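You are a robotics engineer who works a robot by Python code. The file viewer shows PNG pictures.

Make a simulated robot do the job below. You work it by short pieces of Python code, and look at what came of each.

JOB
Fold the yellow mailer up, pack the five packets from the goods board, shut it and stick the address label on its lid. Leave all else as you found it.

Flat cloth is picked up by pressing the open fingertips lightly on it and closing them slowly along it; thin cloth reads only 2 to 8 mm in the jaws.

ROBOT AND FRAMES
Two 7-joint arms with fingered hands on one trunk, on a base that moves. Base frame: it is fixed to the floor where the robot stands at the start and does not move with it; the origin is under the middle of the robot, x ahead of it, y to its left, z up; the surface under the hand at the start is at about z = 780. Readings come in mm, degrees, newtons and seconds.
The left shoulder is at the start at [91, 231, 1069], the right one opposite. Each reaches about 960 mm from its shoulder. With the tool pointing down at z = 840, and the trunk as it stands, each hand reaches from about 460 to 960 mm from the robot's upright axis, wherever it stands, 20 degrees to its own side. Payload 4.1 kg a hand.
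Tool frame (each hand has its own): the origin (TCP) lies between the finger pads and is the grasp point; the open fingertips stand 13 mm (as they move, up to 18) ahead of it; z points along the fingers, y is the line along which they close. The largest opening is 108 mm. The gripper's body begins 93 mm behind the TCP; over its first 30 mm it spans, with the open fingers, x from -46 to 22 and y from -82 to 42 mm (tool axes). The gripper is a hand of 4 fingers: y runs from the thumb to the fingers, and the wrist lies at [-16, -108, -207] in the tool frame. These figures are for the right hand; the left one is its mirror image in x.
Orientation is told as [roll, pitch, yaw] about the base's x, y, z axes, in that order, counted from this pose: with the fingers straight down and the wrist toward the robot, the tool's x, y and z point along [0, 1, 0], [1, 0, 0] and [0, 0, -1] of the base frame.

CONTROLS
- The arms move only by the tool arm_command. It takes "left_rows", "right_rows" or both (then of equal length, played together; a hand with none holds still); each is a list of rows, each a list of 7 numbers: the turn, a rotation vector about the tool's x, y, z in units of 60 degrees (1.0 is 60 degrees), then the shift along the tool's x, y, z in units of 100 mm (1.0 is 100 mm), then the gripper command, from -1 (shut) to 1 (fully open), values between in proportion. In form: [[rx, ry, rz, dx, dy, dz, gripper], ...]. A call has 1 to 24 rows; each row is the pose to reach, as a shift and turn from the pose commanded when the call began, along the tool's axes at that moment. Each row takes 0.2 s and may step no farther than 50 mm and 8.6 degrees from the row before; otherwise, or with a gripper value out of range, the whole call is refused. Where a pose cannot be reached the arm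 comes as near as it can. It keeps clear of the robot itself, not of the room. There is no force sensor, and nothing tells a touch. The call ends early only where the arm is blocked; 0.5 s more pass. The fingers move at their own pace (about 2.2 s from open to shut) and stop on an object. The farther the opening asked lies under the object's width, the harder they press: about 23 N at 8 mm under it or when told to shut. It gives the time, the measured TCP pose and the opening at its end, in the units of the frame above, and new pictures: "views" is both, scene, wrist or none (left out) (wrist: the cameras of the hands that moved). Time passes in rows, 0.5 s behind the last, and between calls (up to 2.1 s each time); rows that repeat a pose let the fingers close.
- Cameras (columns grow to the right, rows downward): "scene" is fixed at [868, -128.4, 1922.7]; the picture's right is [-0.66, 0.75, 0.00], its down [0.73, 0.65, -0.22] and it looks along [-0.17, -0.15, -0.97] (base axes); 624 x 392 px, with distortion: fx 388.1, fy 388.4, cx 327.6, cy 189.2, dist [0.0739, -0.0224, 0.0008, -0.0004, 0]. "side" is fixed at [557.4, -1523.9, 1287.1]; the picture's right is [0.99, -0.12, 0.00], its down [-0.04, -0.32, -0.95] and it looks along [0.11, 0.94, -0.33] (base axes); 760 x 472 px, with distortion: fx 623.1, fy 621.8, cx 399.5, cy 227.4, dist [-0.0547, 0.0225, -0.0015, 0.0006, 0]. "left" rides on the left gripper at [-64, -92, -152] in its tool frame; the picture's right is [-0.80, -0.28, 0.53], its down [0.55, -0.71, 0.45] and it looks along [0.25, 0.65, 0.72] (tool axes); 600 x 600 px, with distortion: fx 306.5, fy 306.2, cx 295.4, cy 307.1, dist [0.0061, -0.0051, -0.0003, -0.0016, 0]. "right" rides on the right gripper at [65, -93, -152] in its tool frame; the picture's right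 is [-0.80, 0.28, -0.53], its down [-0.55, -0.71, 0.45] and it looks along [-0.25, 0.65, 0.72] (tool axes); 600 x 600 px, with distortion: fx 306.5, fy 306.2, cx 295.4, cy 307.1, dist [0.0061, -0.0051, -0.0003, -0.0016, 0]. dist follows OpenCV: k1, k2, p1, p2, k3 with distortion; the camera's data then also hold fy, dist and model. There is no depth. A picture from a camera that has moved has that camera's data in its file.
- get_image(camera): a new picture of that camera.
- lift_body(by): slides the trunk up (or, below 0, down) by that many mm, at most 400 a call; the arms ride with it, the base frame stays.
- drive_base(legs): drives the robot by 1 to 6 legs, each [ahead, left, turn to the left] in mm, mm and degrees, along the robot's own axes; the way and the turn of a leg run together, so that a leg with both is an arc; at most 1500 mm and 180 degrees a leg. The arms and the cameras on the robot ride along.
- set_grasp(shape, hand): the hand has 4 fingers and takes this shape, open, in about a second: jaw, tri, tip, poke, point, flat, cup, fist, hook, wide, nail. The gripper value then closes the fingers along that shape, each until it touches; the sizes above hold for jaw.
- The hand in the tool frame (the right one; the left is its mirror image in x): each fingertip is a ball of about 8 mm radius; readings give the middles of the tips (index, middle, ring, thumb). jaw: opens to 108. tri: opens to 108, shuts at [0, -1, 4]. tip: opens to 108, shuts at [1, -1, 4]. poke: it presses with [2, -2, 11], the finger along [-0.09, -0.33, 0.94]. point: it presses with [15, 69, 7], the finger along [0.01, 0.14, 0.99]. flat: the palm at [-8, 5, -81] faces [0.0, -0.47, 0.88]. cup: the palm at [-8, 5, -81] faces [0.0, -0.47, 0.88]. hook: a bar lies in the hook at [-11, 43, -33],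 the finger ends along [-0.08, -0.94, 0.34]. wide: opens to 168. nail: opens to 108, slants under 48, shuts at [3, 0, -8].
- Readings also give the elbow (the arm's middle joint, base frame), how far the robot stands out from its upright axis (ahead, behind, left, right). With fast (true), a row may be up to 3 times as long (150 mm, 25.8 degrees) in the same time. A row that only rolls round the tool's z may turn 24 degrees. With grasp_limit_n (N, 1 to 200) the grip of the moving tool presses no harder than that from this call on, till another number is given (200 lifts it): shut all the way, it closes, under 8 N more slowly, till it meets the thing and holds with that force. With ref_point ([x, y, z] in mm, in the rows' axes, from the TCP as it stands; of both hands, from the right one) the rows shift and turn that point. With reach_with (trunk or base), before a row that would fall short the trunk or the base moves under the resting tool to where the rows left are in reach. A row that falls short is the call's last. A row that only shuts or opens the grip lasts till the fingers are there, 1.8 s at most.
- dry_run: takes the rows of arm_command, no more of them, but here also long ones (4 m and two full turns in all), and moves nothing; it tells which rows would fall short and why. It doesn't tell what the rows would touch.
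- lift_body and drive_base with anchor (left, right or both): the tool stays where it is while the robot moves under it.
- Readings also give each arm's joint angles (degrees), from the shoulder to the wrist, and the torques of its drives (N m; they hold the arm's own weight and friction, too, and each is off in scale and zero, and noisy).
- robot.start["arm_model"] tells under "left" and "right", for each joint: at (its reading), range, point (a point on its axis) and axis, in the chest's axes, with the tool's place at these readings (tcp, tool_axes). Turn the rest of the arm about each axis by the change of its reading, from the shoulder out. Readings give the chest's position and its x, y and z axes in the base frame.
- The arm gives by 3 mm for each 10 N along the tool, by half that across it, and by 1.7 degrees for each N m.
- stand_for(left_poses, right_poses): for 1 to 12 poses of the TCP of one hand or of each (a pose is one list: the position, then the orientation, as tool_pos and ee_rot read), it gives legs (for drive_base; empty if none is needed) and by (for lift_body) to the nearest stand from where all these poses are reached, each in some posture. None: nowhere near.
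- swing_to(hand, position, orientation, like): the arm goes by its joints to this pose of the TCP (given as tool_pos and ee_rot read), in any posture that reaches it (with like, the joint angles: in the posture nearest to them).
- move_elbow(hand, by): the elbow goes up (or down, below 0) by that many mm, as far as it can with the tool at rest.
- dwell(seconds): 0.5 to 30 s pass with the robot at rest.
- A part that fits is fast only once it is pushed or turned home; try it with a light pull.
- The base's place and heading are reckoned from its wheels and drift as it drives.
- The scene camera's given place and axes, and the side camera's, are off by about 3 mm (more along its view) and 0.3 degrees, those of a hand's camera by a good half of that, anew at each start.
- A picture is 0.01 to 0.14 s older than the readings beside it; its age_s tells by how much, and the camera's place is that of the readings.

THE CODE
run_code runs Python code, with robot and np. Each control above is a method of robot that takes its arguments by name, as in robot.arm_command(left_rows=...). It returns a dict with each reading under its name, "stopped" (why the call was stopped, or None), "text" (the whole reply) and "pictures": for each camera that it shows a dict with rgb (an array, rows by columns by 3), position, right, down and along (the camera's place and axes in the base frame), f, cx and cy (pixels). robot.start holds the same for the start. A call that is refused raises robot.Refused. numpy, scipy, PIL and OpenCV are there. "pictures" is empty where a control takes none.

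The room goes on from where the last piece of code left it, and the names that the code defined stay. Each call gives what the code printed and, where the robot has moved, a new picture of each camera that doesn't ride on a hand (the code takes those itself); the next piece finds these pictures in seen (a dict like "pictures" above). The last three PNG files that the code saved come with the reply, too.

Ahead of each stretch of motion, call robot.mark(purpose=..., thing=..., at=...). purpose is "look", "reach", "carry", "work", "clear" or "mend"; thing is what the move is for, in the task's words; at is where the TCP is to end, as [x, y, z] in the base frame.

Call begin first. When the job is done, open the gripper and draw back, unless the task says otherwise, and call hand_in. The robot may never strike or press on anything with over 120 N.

Request:
begin()

```text
The code runs in /workdir/runs/start0.
time: 0.0
left_tool_pos: [562.0, -12.8, 1017.9]
left_ee_rot: [0.1, 0.1, 0.0]
left_gripper_width: 107.3
left_shape: jaw
left_fingertips: [[-8.6, 61.4, 4.4], [10.0, 62.1, 5.0], [27.2, 62.6, 0.1], [7.3, -61.2, 2.2]]
left_joint angles: [103.1, 42.6, -65.2, 101.2, -105.4, 93.8, -100.7]
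left_joint torques: [21.62, 5.98, 8.57, -4.29, 0.4, -0.61, -0.53]
left_elbow: [438.1, 337.6, 1201.0]
right_tool_pos: [433.5, -517.1, 1053.1]
right_ee_rot: [0.1, 0.1, 0.0]
right_gripper_width: 107.9
right_shape: jaw
right_fingertips: [[9.2, 61.3, 3.8], [-10.5, 62.0, 3.9], [-29.0, 61.6, 0.2], [-7.1, -61.2, 1.4]]
right_joint angles: [25.2, 146.9, -48.5, 111.5, -22.7, 34.2, 149.7]
right_joint torques: [4.91, 14.52, 7.81, -5.73, 1.12, -0.7, 0.01]
right_elbow: [2.3, -470.6, 1341.1]
trunk travel left (down, up): [-550.0, 390.0]
robot x, y, heading: [-5.4, -2.1, -0.1]
stands out: [644.0, 289.0, 397.0, 646.0]
chest position: [2.4, -1.0, 1043.4]
chest axes: [[1.0, 0.0, -0.003], [0.0, 1.0, 0.0016], [0.003, -0.0016, 1.0]]
at 0 s; pictures: scene, side
```

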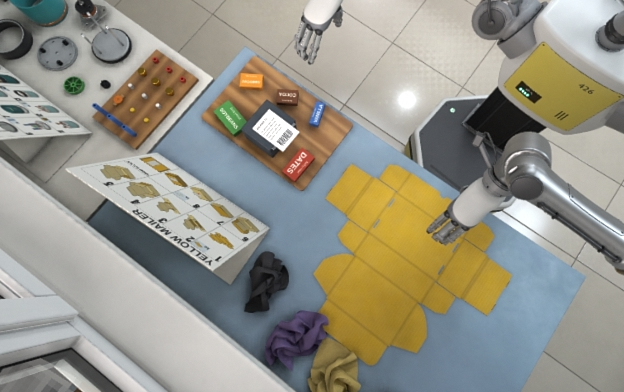

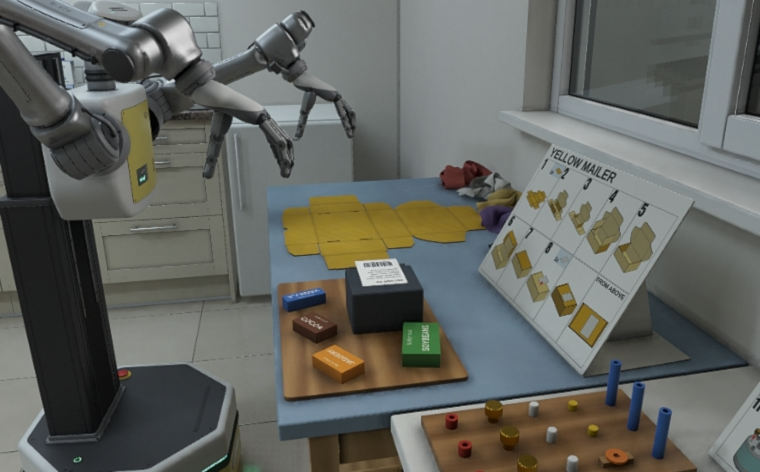

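```python
import numpy as np, cv2
from PIL import Image
print(robot.start.keys())
P={}
for c in ['scene','side','left','right']:
    r=robot.get_image(camera=c)
    print(r.keys() if c=='scene' else '')
    P[c]=r['pictures'][c]
    print(c,{k:v for k,v in P[c].items() if k!='rgb'})
def save(a,name,s=1,box=None):
    im=Image.fromarray(a)
    if box: im=im.crop(box)
    if s!=1: im=im.resize((int(im.width*s),int(im.height*s)),Image.LANCZOS)
    im.save(name)
save(P['left']['rgb'],'l.png',1.5);save(P['right']['rgb'],'r.png',1.5);save(P['scene']['rgb'],'s.png',2.5)
print(robot.start['arm_model'])
```

```text
dict_keys(['stopped', 'text', 'time', 'left_tool_pos', 'left_ee_rot', 'left_gripper_width', 'left_shape', 'left_fingertips', 'left_joint angles', 'left_joint torques', 'left_elbow', 'right_tool_pos', 'right_ee_rot', 'right_gripper_width', 'right_shape', 'right_fingertips', 'right_joint angles', 'right_joint torques', 'right_elbow', 'trunk travel left (down, up)', 'robot x, y, heading', 'stands out', 'chest position', 'chest axes', 'pictures', 'arm_model'])
dict_keys(['stopped', 'text', 'taken', 'pictures'])
scene {'position': array([ 868. , -128.4, 1922.7]), 'right': array([-0.6623,  0.7492,  0.    ]), 'down': array([ 0.7302,  0.6455, -0.2238]), 'along': array([-0.1676, -0.1482, -0.9746]), 'f': 388.1, 'cx': 327.6, 'cy': 189.2, 'fy': 388.4, 'dist': array([ 0.0739, -0.0224,  0.0008, -0.0004,  0.    ]), 'model': 'radial', 'age_s': 0.128}

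side {'position': array([  557.4, -1523.9,  1287.1]), 'right': array([ 0.9927, -0.1206,  0.    ]), 'down': array([-0.0393, -0.3233, -0.9455]), 'along': array([ 0.114 ,  0.9386, -0.3257]), 'f': 623.1, 'cx': 399.5, 'cy': 227.4, 'fy': 621.8, 'dist': array([-0.0547,  0.0225, -0.0015,  0.0006,  0.    ]), 'model': 'radial', 'age_s': 0.141}

left {'position': array([ 469.3,  -76.6, 1170.9]), 'right': array([-0.2833, -0.7976, -0.5324]), 'down': array([-0.707 ,  0.5488, -0.4459]), 'along': array([ 0.648 ,  0.2502, -0.7194]), 'f': 306.5, 'cx': 295.4, 'cy': 307.1, 'fy': 306.2, 'dist': array([ 0.0061, -0.0051, -0.0003, -0.0016,  0.    ]), 'model': 'radial', 'age_s': 0.129}

right {'position': array([ 341.8, -453.3, 1206.4]), 'right': array([ 0.2837, -0.7985,  0.531 ]), 'down': array([-0.7062, -0.5486, -0.4476]), 'along': array([ 0.6487, -0.248 , -0.7195]), 'f': 306.5, 'cx': 295.4, 'cy': 307.1, 'fy': 306.2, 'dist': array([ 0.0061, -0.0051, -0.0003, -0.0016,  0.    ]), 'model': 'radial', 'age_s': 0.132}
{'left': {'at': [103.12, 42.63, -65.16, 101.23, -105.42, 93.84, -100.71], 'range': [[-66.0, 170.0], [-23.0, 147.0], [-147.0, 147.0], [2.0, 144.0], [-164.0, 164.0], [-115.0, 115.0], [-172.0, 172.0]], 'point': [[66.9, 167.3, 0.2], [88.0, 233.0, 25.7], [188.9, 273.3, 63.0], [433.3, 337.9, 157.5], [473.5, 239.5, 186.7], [446.6, 7.3, 185.6], [480.0, 7.2, 141.9]], 'axis': [[0.0009, -0.9558, -0.294], [-0.2298, -0.2864, 0.9302], [-0.8784, -0.3504, -0.3249], [0.3845, -0.1147, -0.916], [-0.1072, 0.98, -0.1677], [0.7816, 0.1873, 0.595], [-0.6059, 0.0016, 0.7955]], 'slides': [False, False, False, False, False, False, False], 'tcp': [555.9, -9.4, -20.7], 'tool_axes': [[-0.0003, 1.0, -0.0022], [1.0, 0.0003, 0.0051], [0.0051, -0.0022, -1.0]]}, 'right': {'at': [25.21, 146.94, -48.51, 111.54, -22.69, 34.19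, 149.65], 'range': [[-66.0, 170.0], [-23.0, 147.0], [-147.0, 147.0], [2.0, 144.0], [-164.0, 164.0], [-115.0, 115.0], [-172.0, 172.0]], 'point': [[66.9, -164.0, 0.8], [76.1, -237.0, 2.9], [44.6, -301.6, 92.5], [-2.4, -469.0, 298.9], [93.0, -521.7, 282.3], [318.3, -529.4, 220.5], [351.6, -529.5, 176.7]], 'axis': [[-0.0009, -0.9549, 0.297], [-0.9035, -0.1265, -0.4095], [-0.2747, -0.5623, 0.7799], [0.4589, 0.6361, 0.6203], [0.8868, -0.2849, -0.3639], [0.4023, 0.8635, 0.3042], [0.6057, -0.0018, -0.7957]], 'slides': [False, False, False, False, False, False, False], 'tcp': [427.5, -513.6, 14.0], 'tool_axes': [[0.0003, 1.0, -0.0021], [1.0, -0.0002, 0.0049], [0.0049, -0.0021, -1.0]]}}
at 0 s; pictures: l.png, r.png, s.png
```

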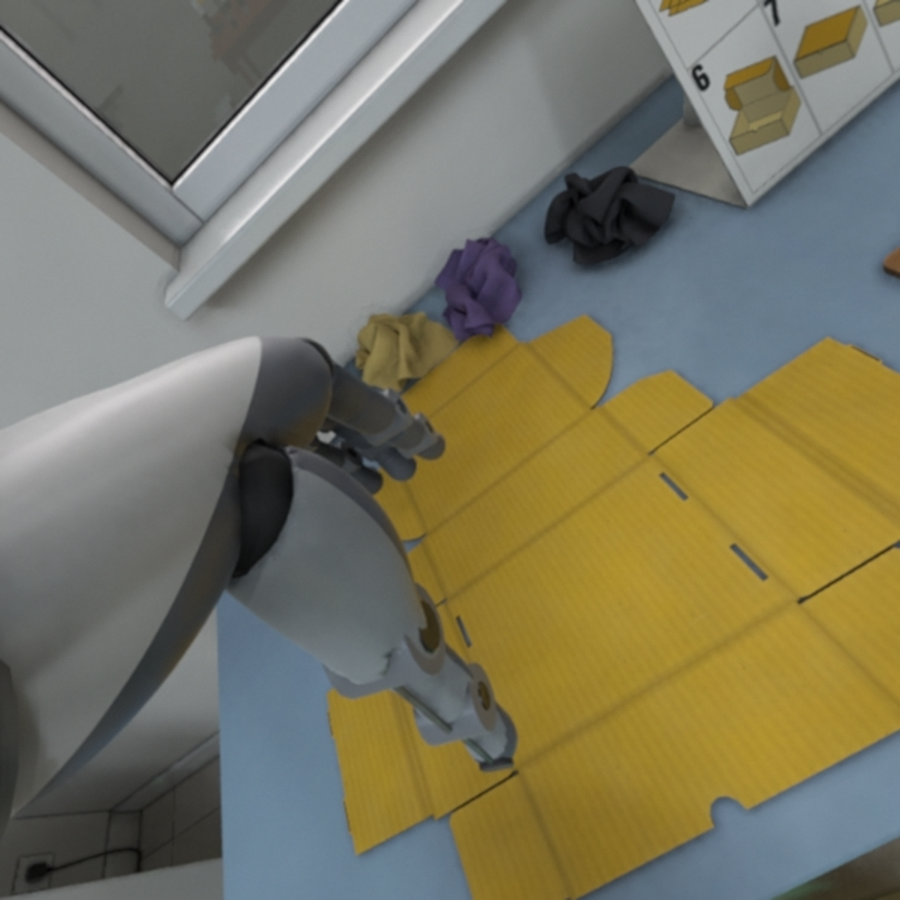

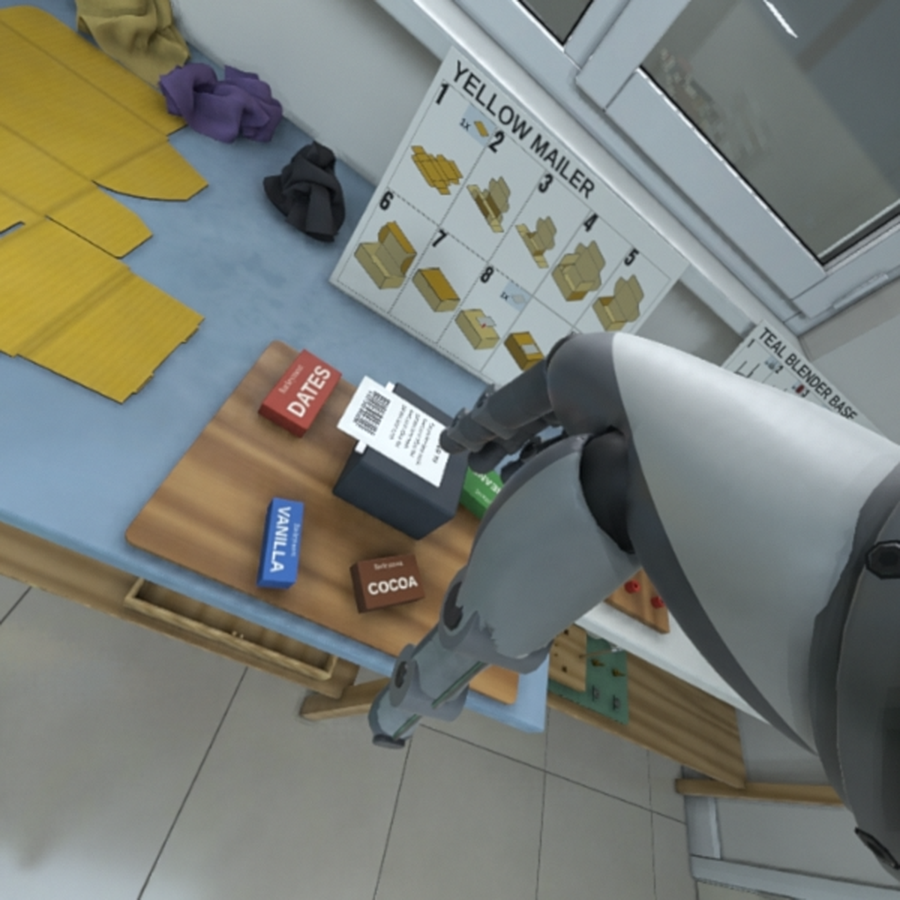

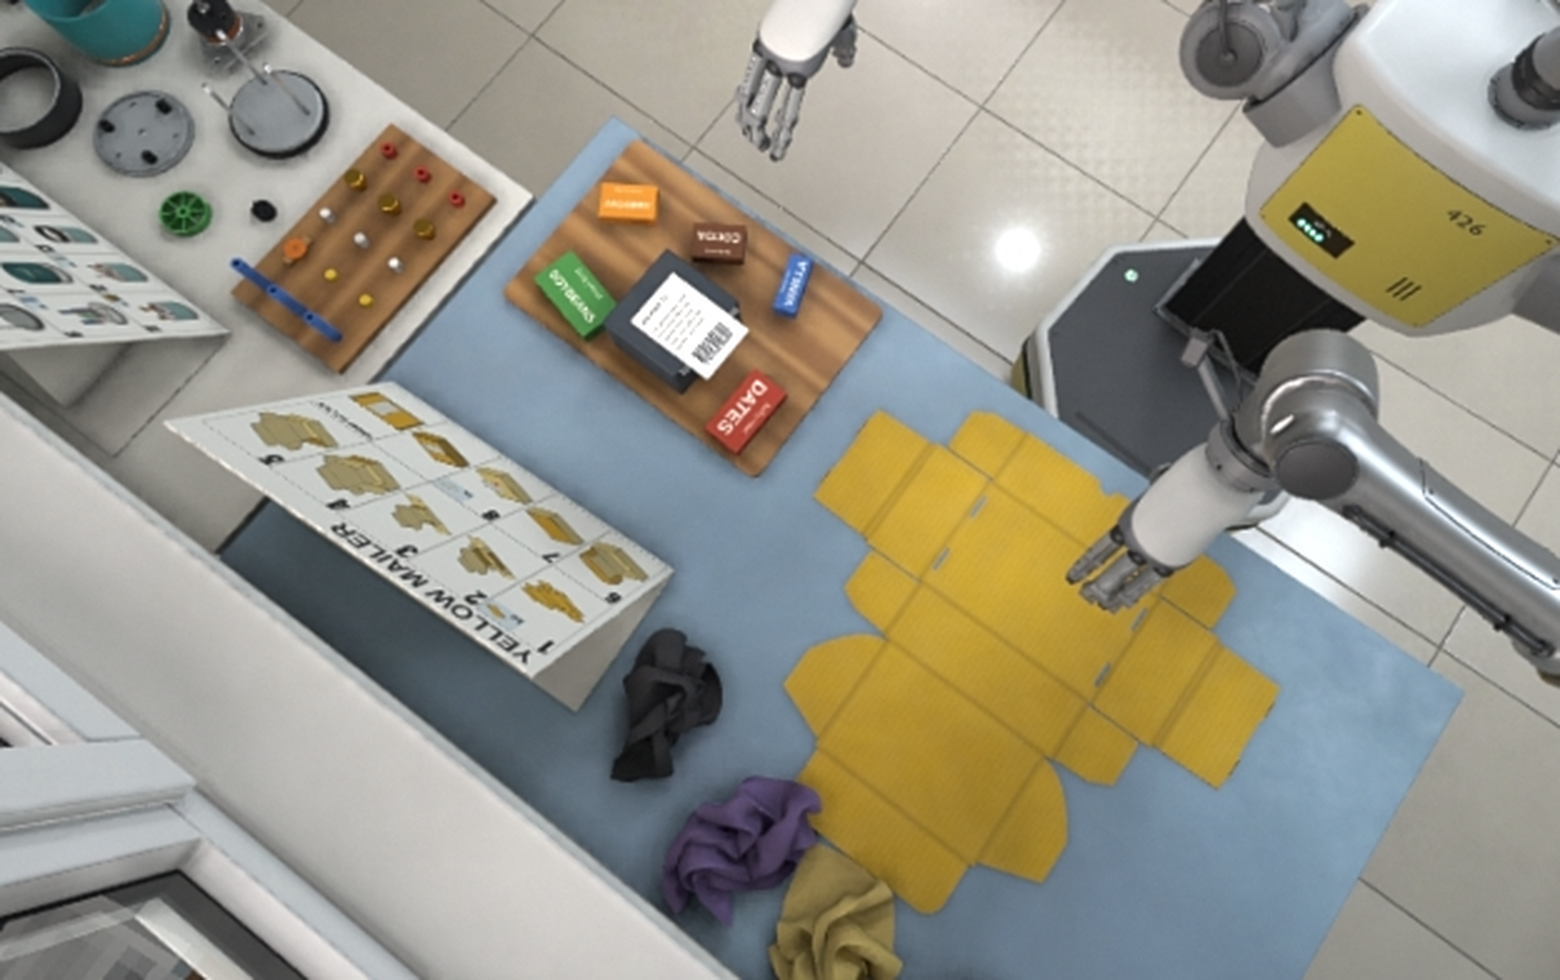

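```python
def K(c): return np.array([[c['f'],0,c['cx']],[0,c.get('fy',c['f']),c['cy']],[0,0,1.]])
def Rc(c):
    R=np.array([c['right'],c['down'],c['along']],float)
    U,_,V=np.linalg.svd(R); return U@V
def proj(c,X):
    X=np.asarray(X,float); sh=X.shape[:-1]
    Y=(X.reshape(-1,3)-c['position'])@Rc(c).T
    x=Y[:,0]/Y[:,2]; y=Y[:,1]/Y[:,2]; k1,k2,p1,p2,k3=c['dist']
    r2=x*x+y*y; d=1+k1*r2+k2*r2*r2+k3*r2**3
    xd=x*d+2*p1*x*y+p2*(r2+2*x*x); yd=y*d+p1*(r2+2*y*y)+2*p2*x*y
    o=np.stack([c['f']*xd+c['cx'],c['fy']*yd+c['cy']],-1)
    o[(Y[:,2]<=1)|(r2>4)]=-1e4
    return o.reshape(sh+(2,))
def ray(c,uv):
    p=cv2.undistortPoints(np.array([[uv]],float),K(c),np.array(c['dist'],float))[0,0]
    d=Rc(c).T@np.array([p[0],p[1],1.]); return d/np.linalg.norm(d)
def onz(c,uv,z):
    d=ray(c,uv); return c['position']+d*(z-c['position'][2])/d[2]
def tri(*obs):
    A=np.zeros((3,3));b=np.zeros(3)
    for c,uv in obs:
        d=ray(c,uv);M=np.eye(3)-np.outer(d,d);A+=M;b+=M@c['position']
    X=np.linalg.solve(A,b)
    return X,[float(np.linalg.norm(np.cross(X-c['position'],ray(c,uv)))) for c,uv in obs]
def ortho(c,z,x0,x1,y0,y1,s=2,grid=50,name=None):
    # up = +x, left = +y
    xs=x1-np.arange(int((x1-x0)*s))/s; ys=y1-np.arange(int((y1-y0)*s))/s
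    X,Y=np.meshgrid(xs,ys,indexing='ij')
    uv=proj(c,np.stack([X,Y,np.full_like(X,z)],-1)).astype(np.float32)
    im=cv2.remap(c['rgb'],uv[...,0],uv[...,1],cv2.INTER_CUBIC)
    if grid:
        for x in range(int(np.ceil(x0/grid))*grid,int(x1),grid):
            r=int((x1-x)*s); cv2.putText(im,str(x),(2,r-2),0,0.45,(255,0,0),1)
            cv2.line(im,(0,r),(30,r),(255,0,0),1)
            for y in range(int(np.ceil(y0/grid))*grid,int(y1),grid):
                cv2.drawMarker(im,(int((y1-y)*s),r),(255,0,0),cv2.MARKER_CROSS,7,1)
        for y in range(int(np.ceil(y0/grid))*grid,int(y1),grid):
            q=int((y1-y)*s); cv2.putText(im,str(y),(q-12,12),0,0.45,(255,0,0),1)
    if name: Image.fromarray(im).save(name)
    return im
def warp(c,quad,w,h):
    M=cv2.getPerspectiveTransform(np.float32([[0,0],[w,0],[w,h],[0,h]]),np.float32(quad))
    return cv2.warpPerspective(c['rgb'],M,(w,h),flags=cv2.INTER_CUBIC|cv2.WARP_INVERSE_MAP)
def avg(cam,n=8):
    L=[robot.get_image(camera=cam)['pictures'][cam] for i in range(n)]
    c=dict(L[-1]); c['rgb']=np.mean([l['rgb'] for l in L],0).round().astype(np.uint8); return c
A={c:avg(c) for c in ['scene','side','left','right']}
print([np.abs(A[c]['rgb'].astype(int)-P[c]['rgb']).mean() for c in A])
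a=warp(A['side'],[(553,144),(694,199),(583,374),(478,270)],1400,900)
Image.fromarray(a).save('card1.png')
a=warp(A['right'],np.array([(452,45),(689,266),(590,447),(331,282)])/1.5,1400,900)
Image.fromarray(a).save('card2.png')
ortho(A['scene'],782,380,1060,-400,400,2,name='o.png');
```

```text
[np.float64(0.7041306907378336), np.float64(0.6076113217365448), np.float64(1.164937962962963), np.float64(8.940388888888888)]
at 0 s; pictures: card1.png, card2.png, o.png
```

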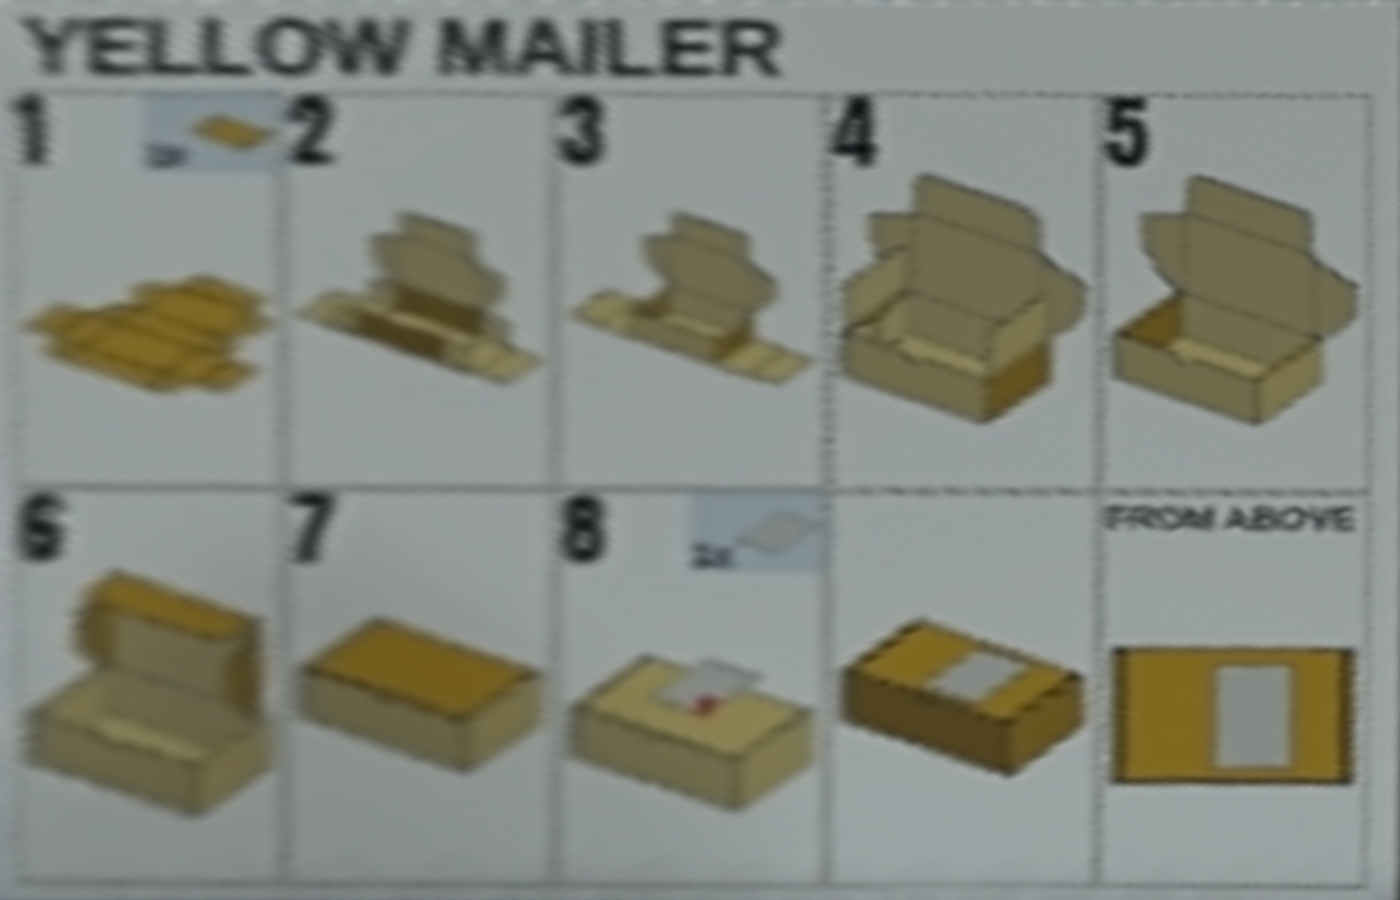

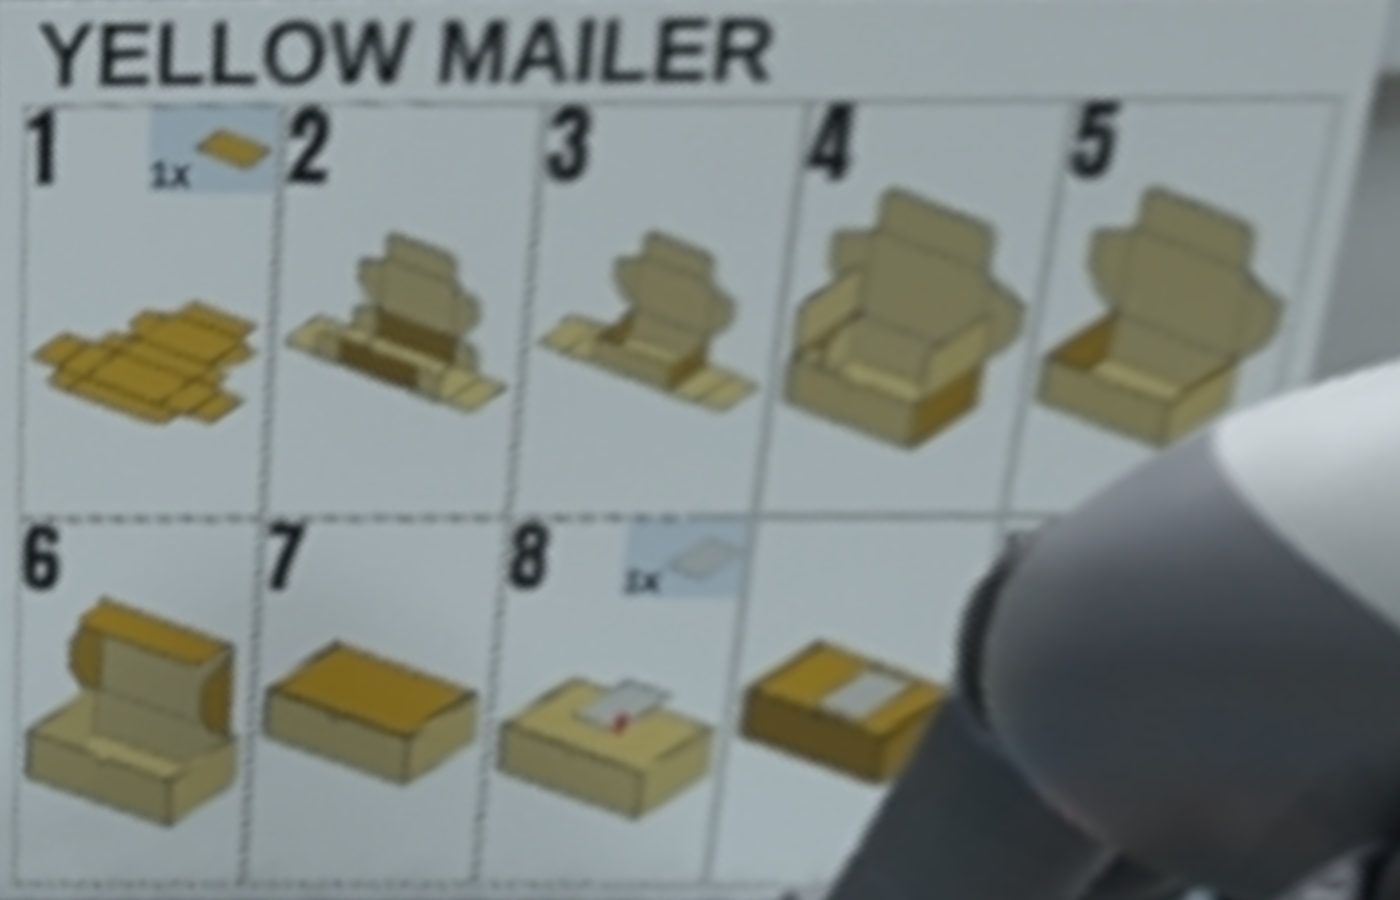

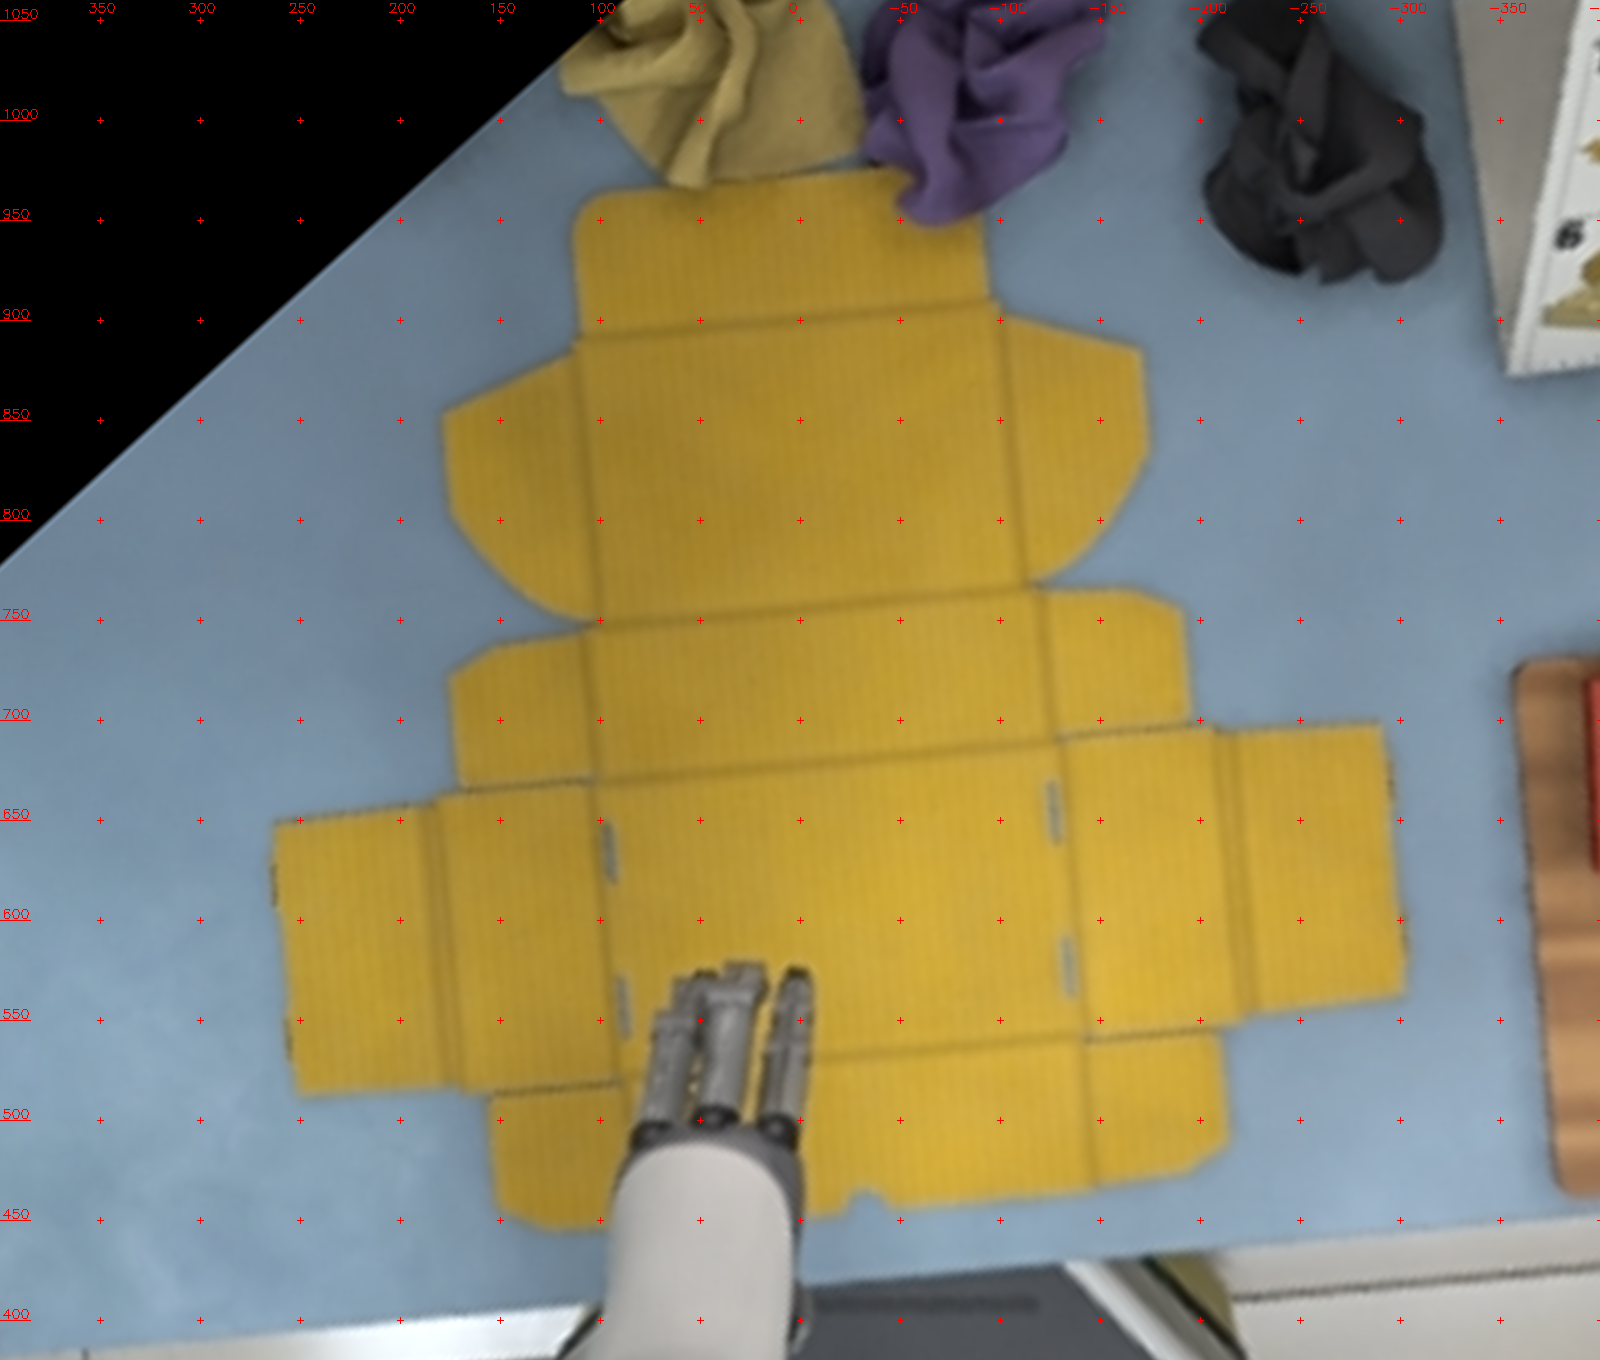

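```python
save(A['side']['rgb'],'a.png',5,(260,160,560,330))
save(A['side']['rgb'],'b.png',6,(170,10,380,200))
ortho(A['left'],782,420,1020,-330,300,2.4,name='o.png');
```

```text
at 0 s; pictures: a.png, b.png, o.png
```

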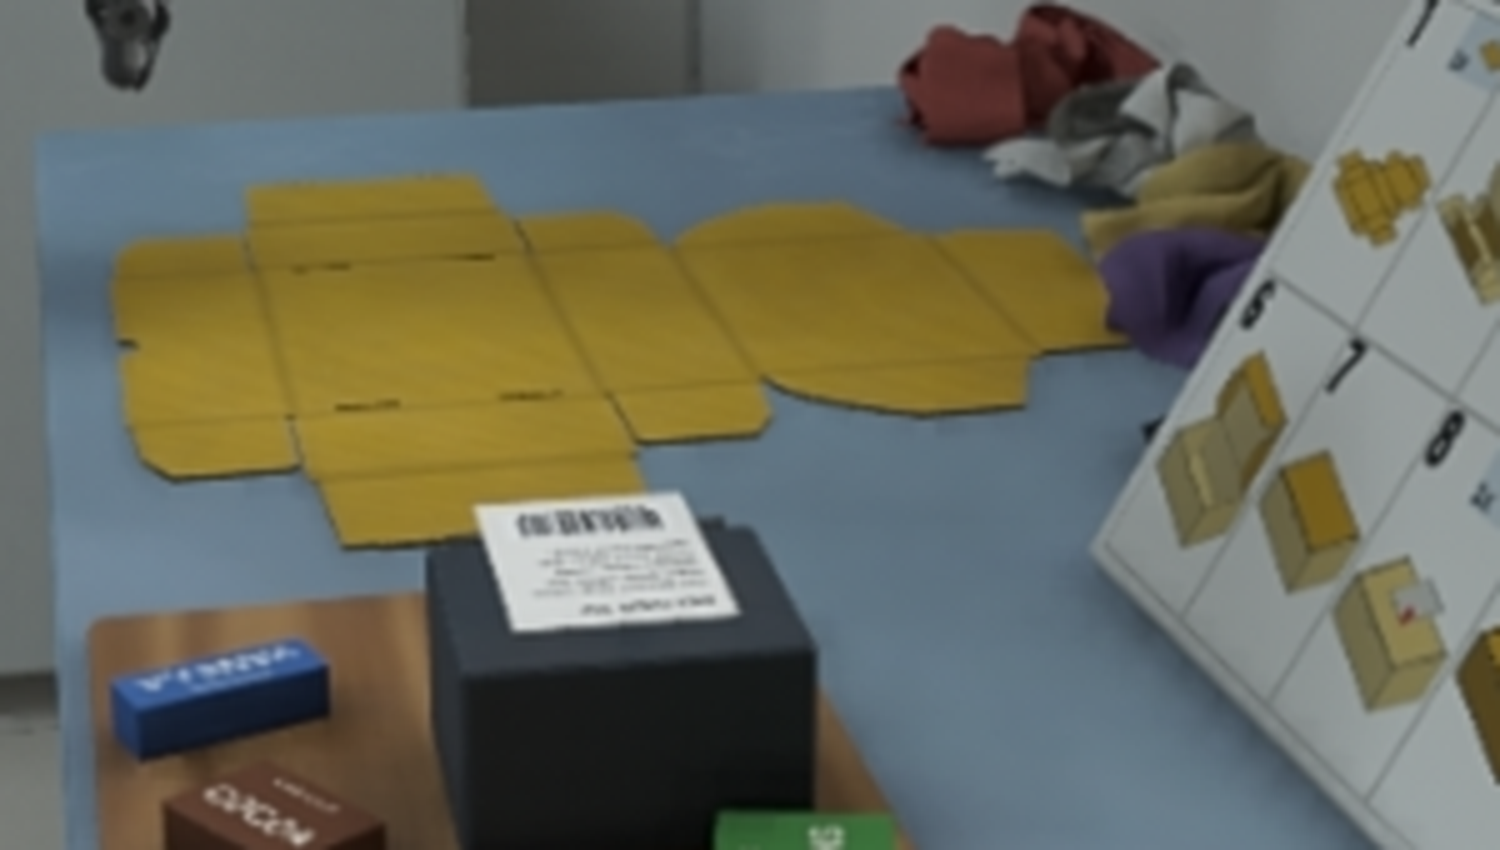

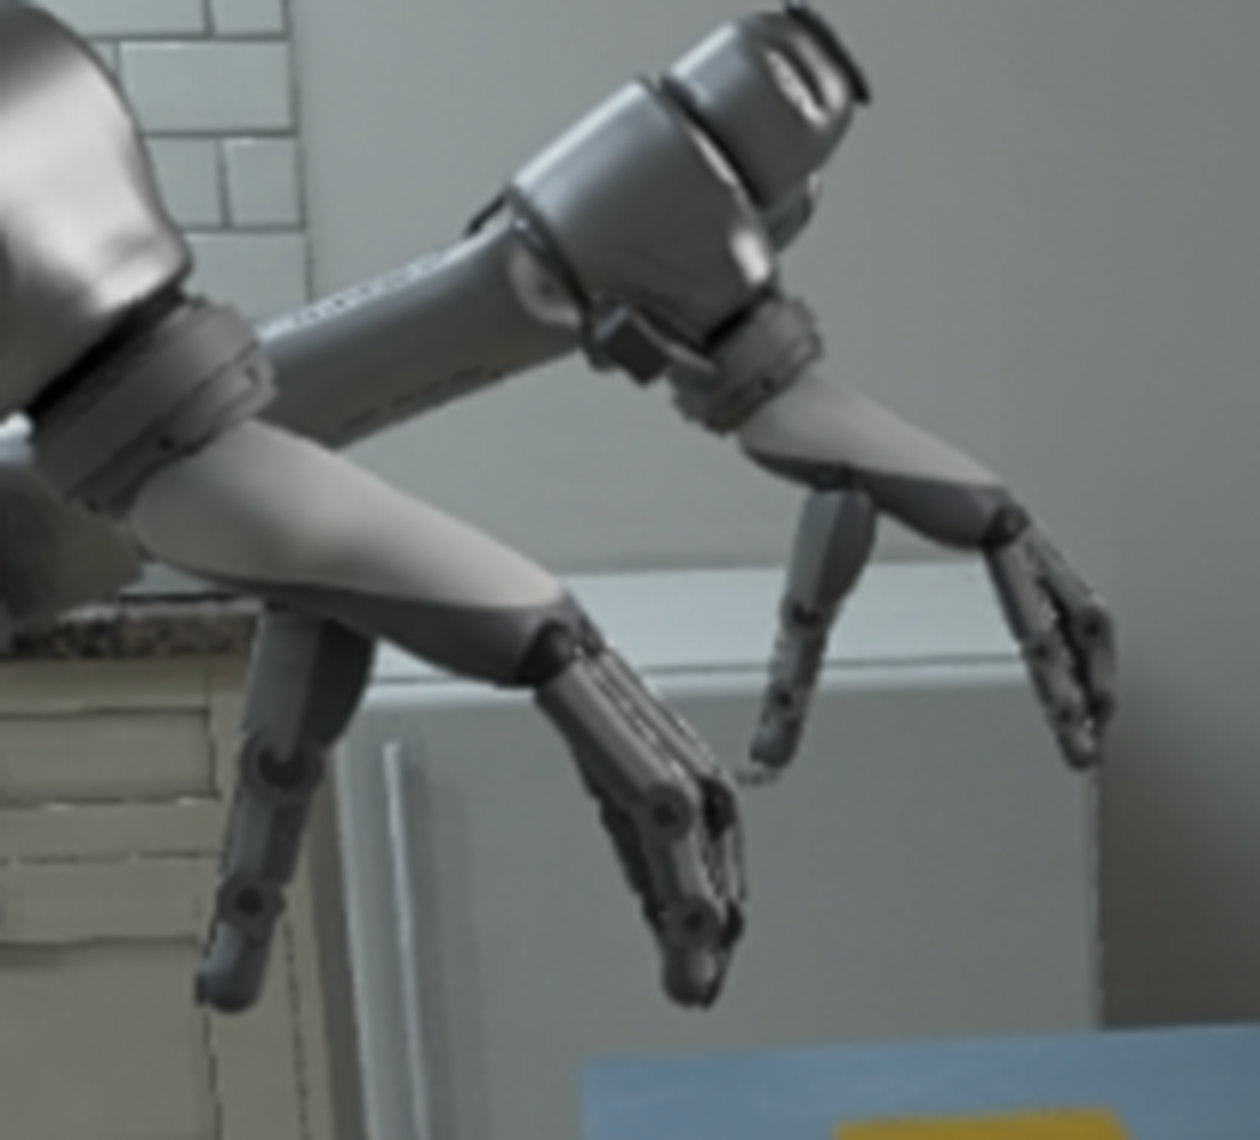

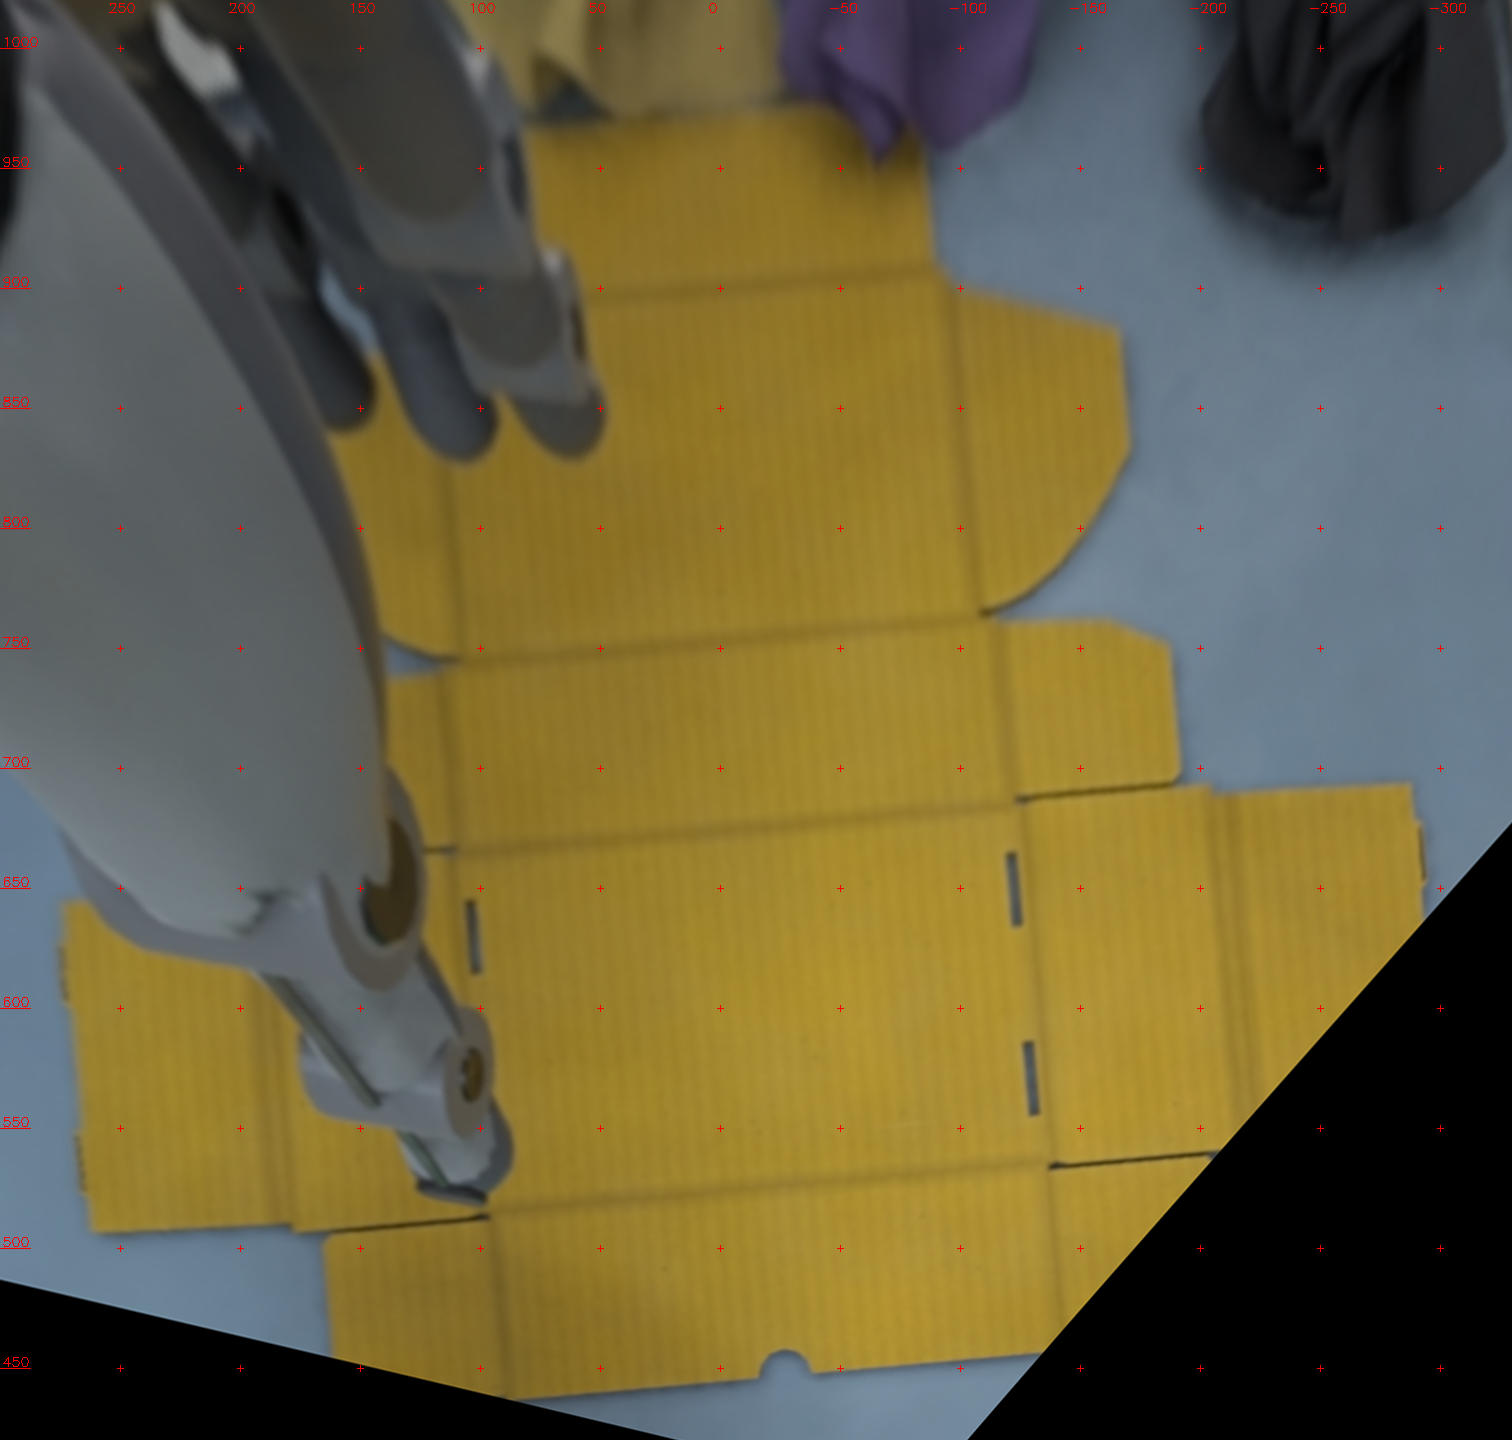

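```python
ortho(A['right'],782,420,1020,-780,-50,2,name='o1.png');
ortho(A['side'],782,420,1020,-330,300,2.4,name='o2.png');
ortho(A['scene'],782,420,1020,-330,300,2.4,name='o3.png');
```

```text
at 0 s; pictures: o1.png, o2.png, o3.png
```

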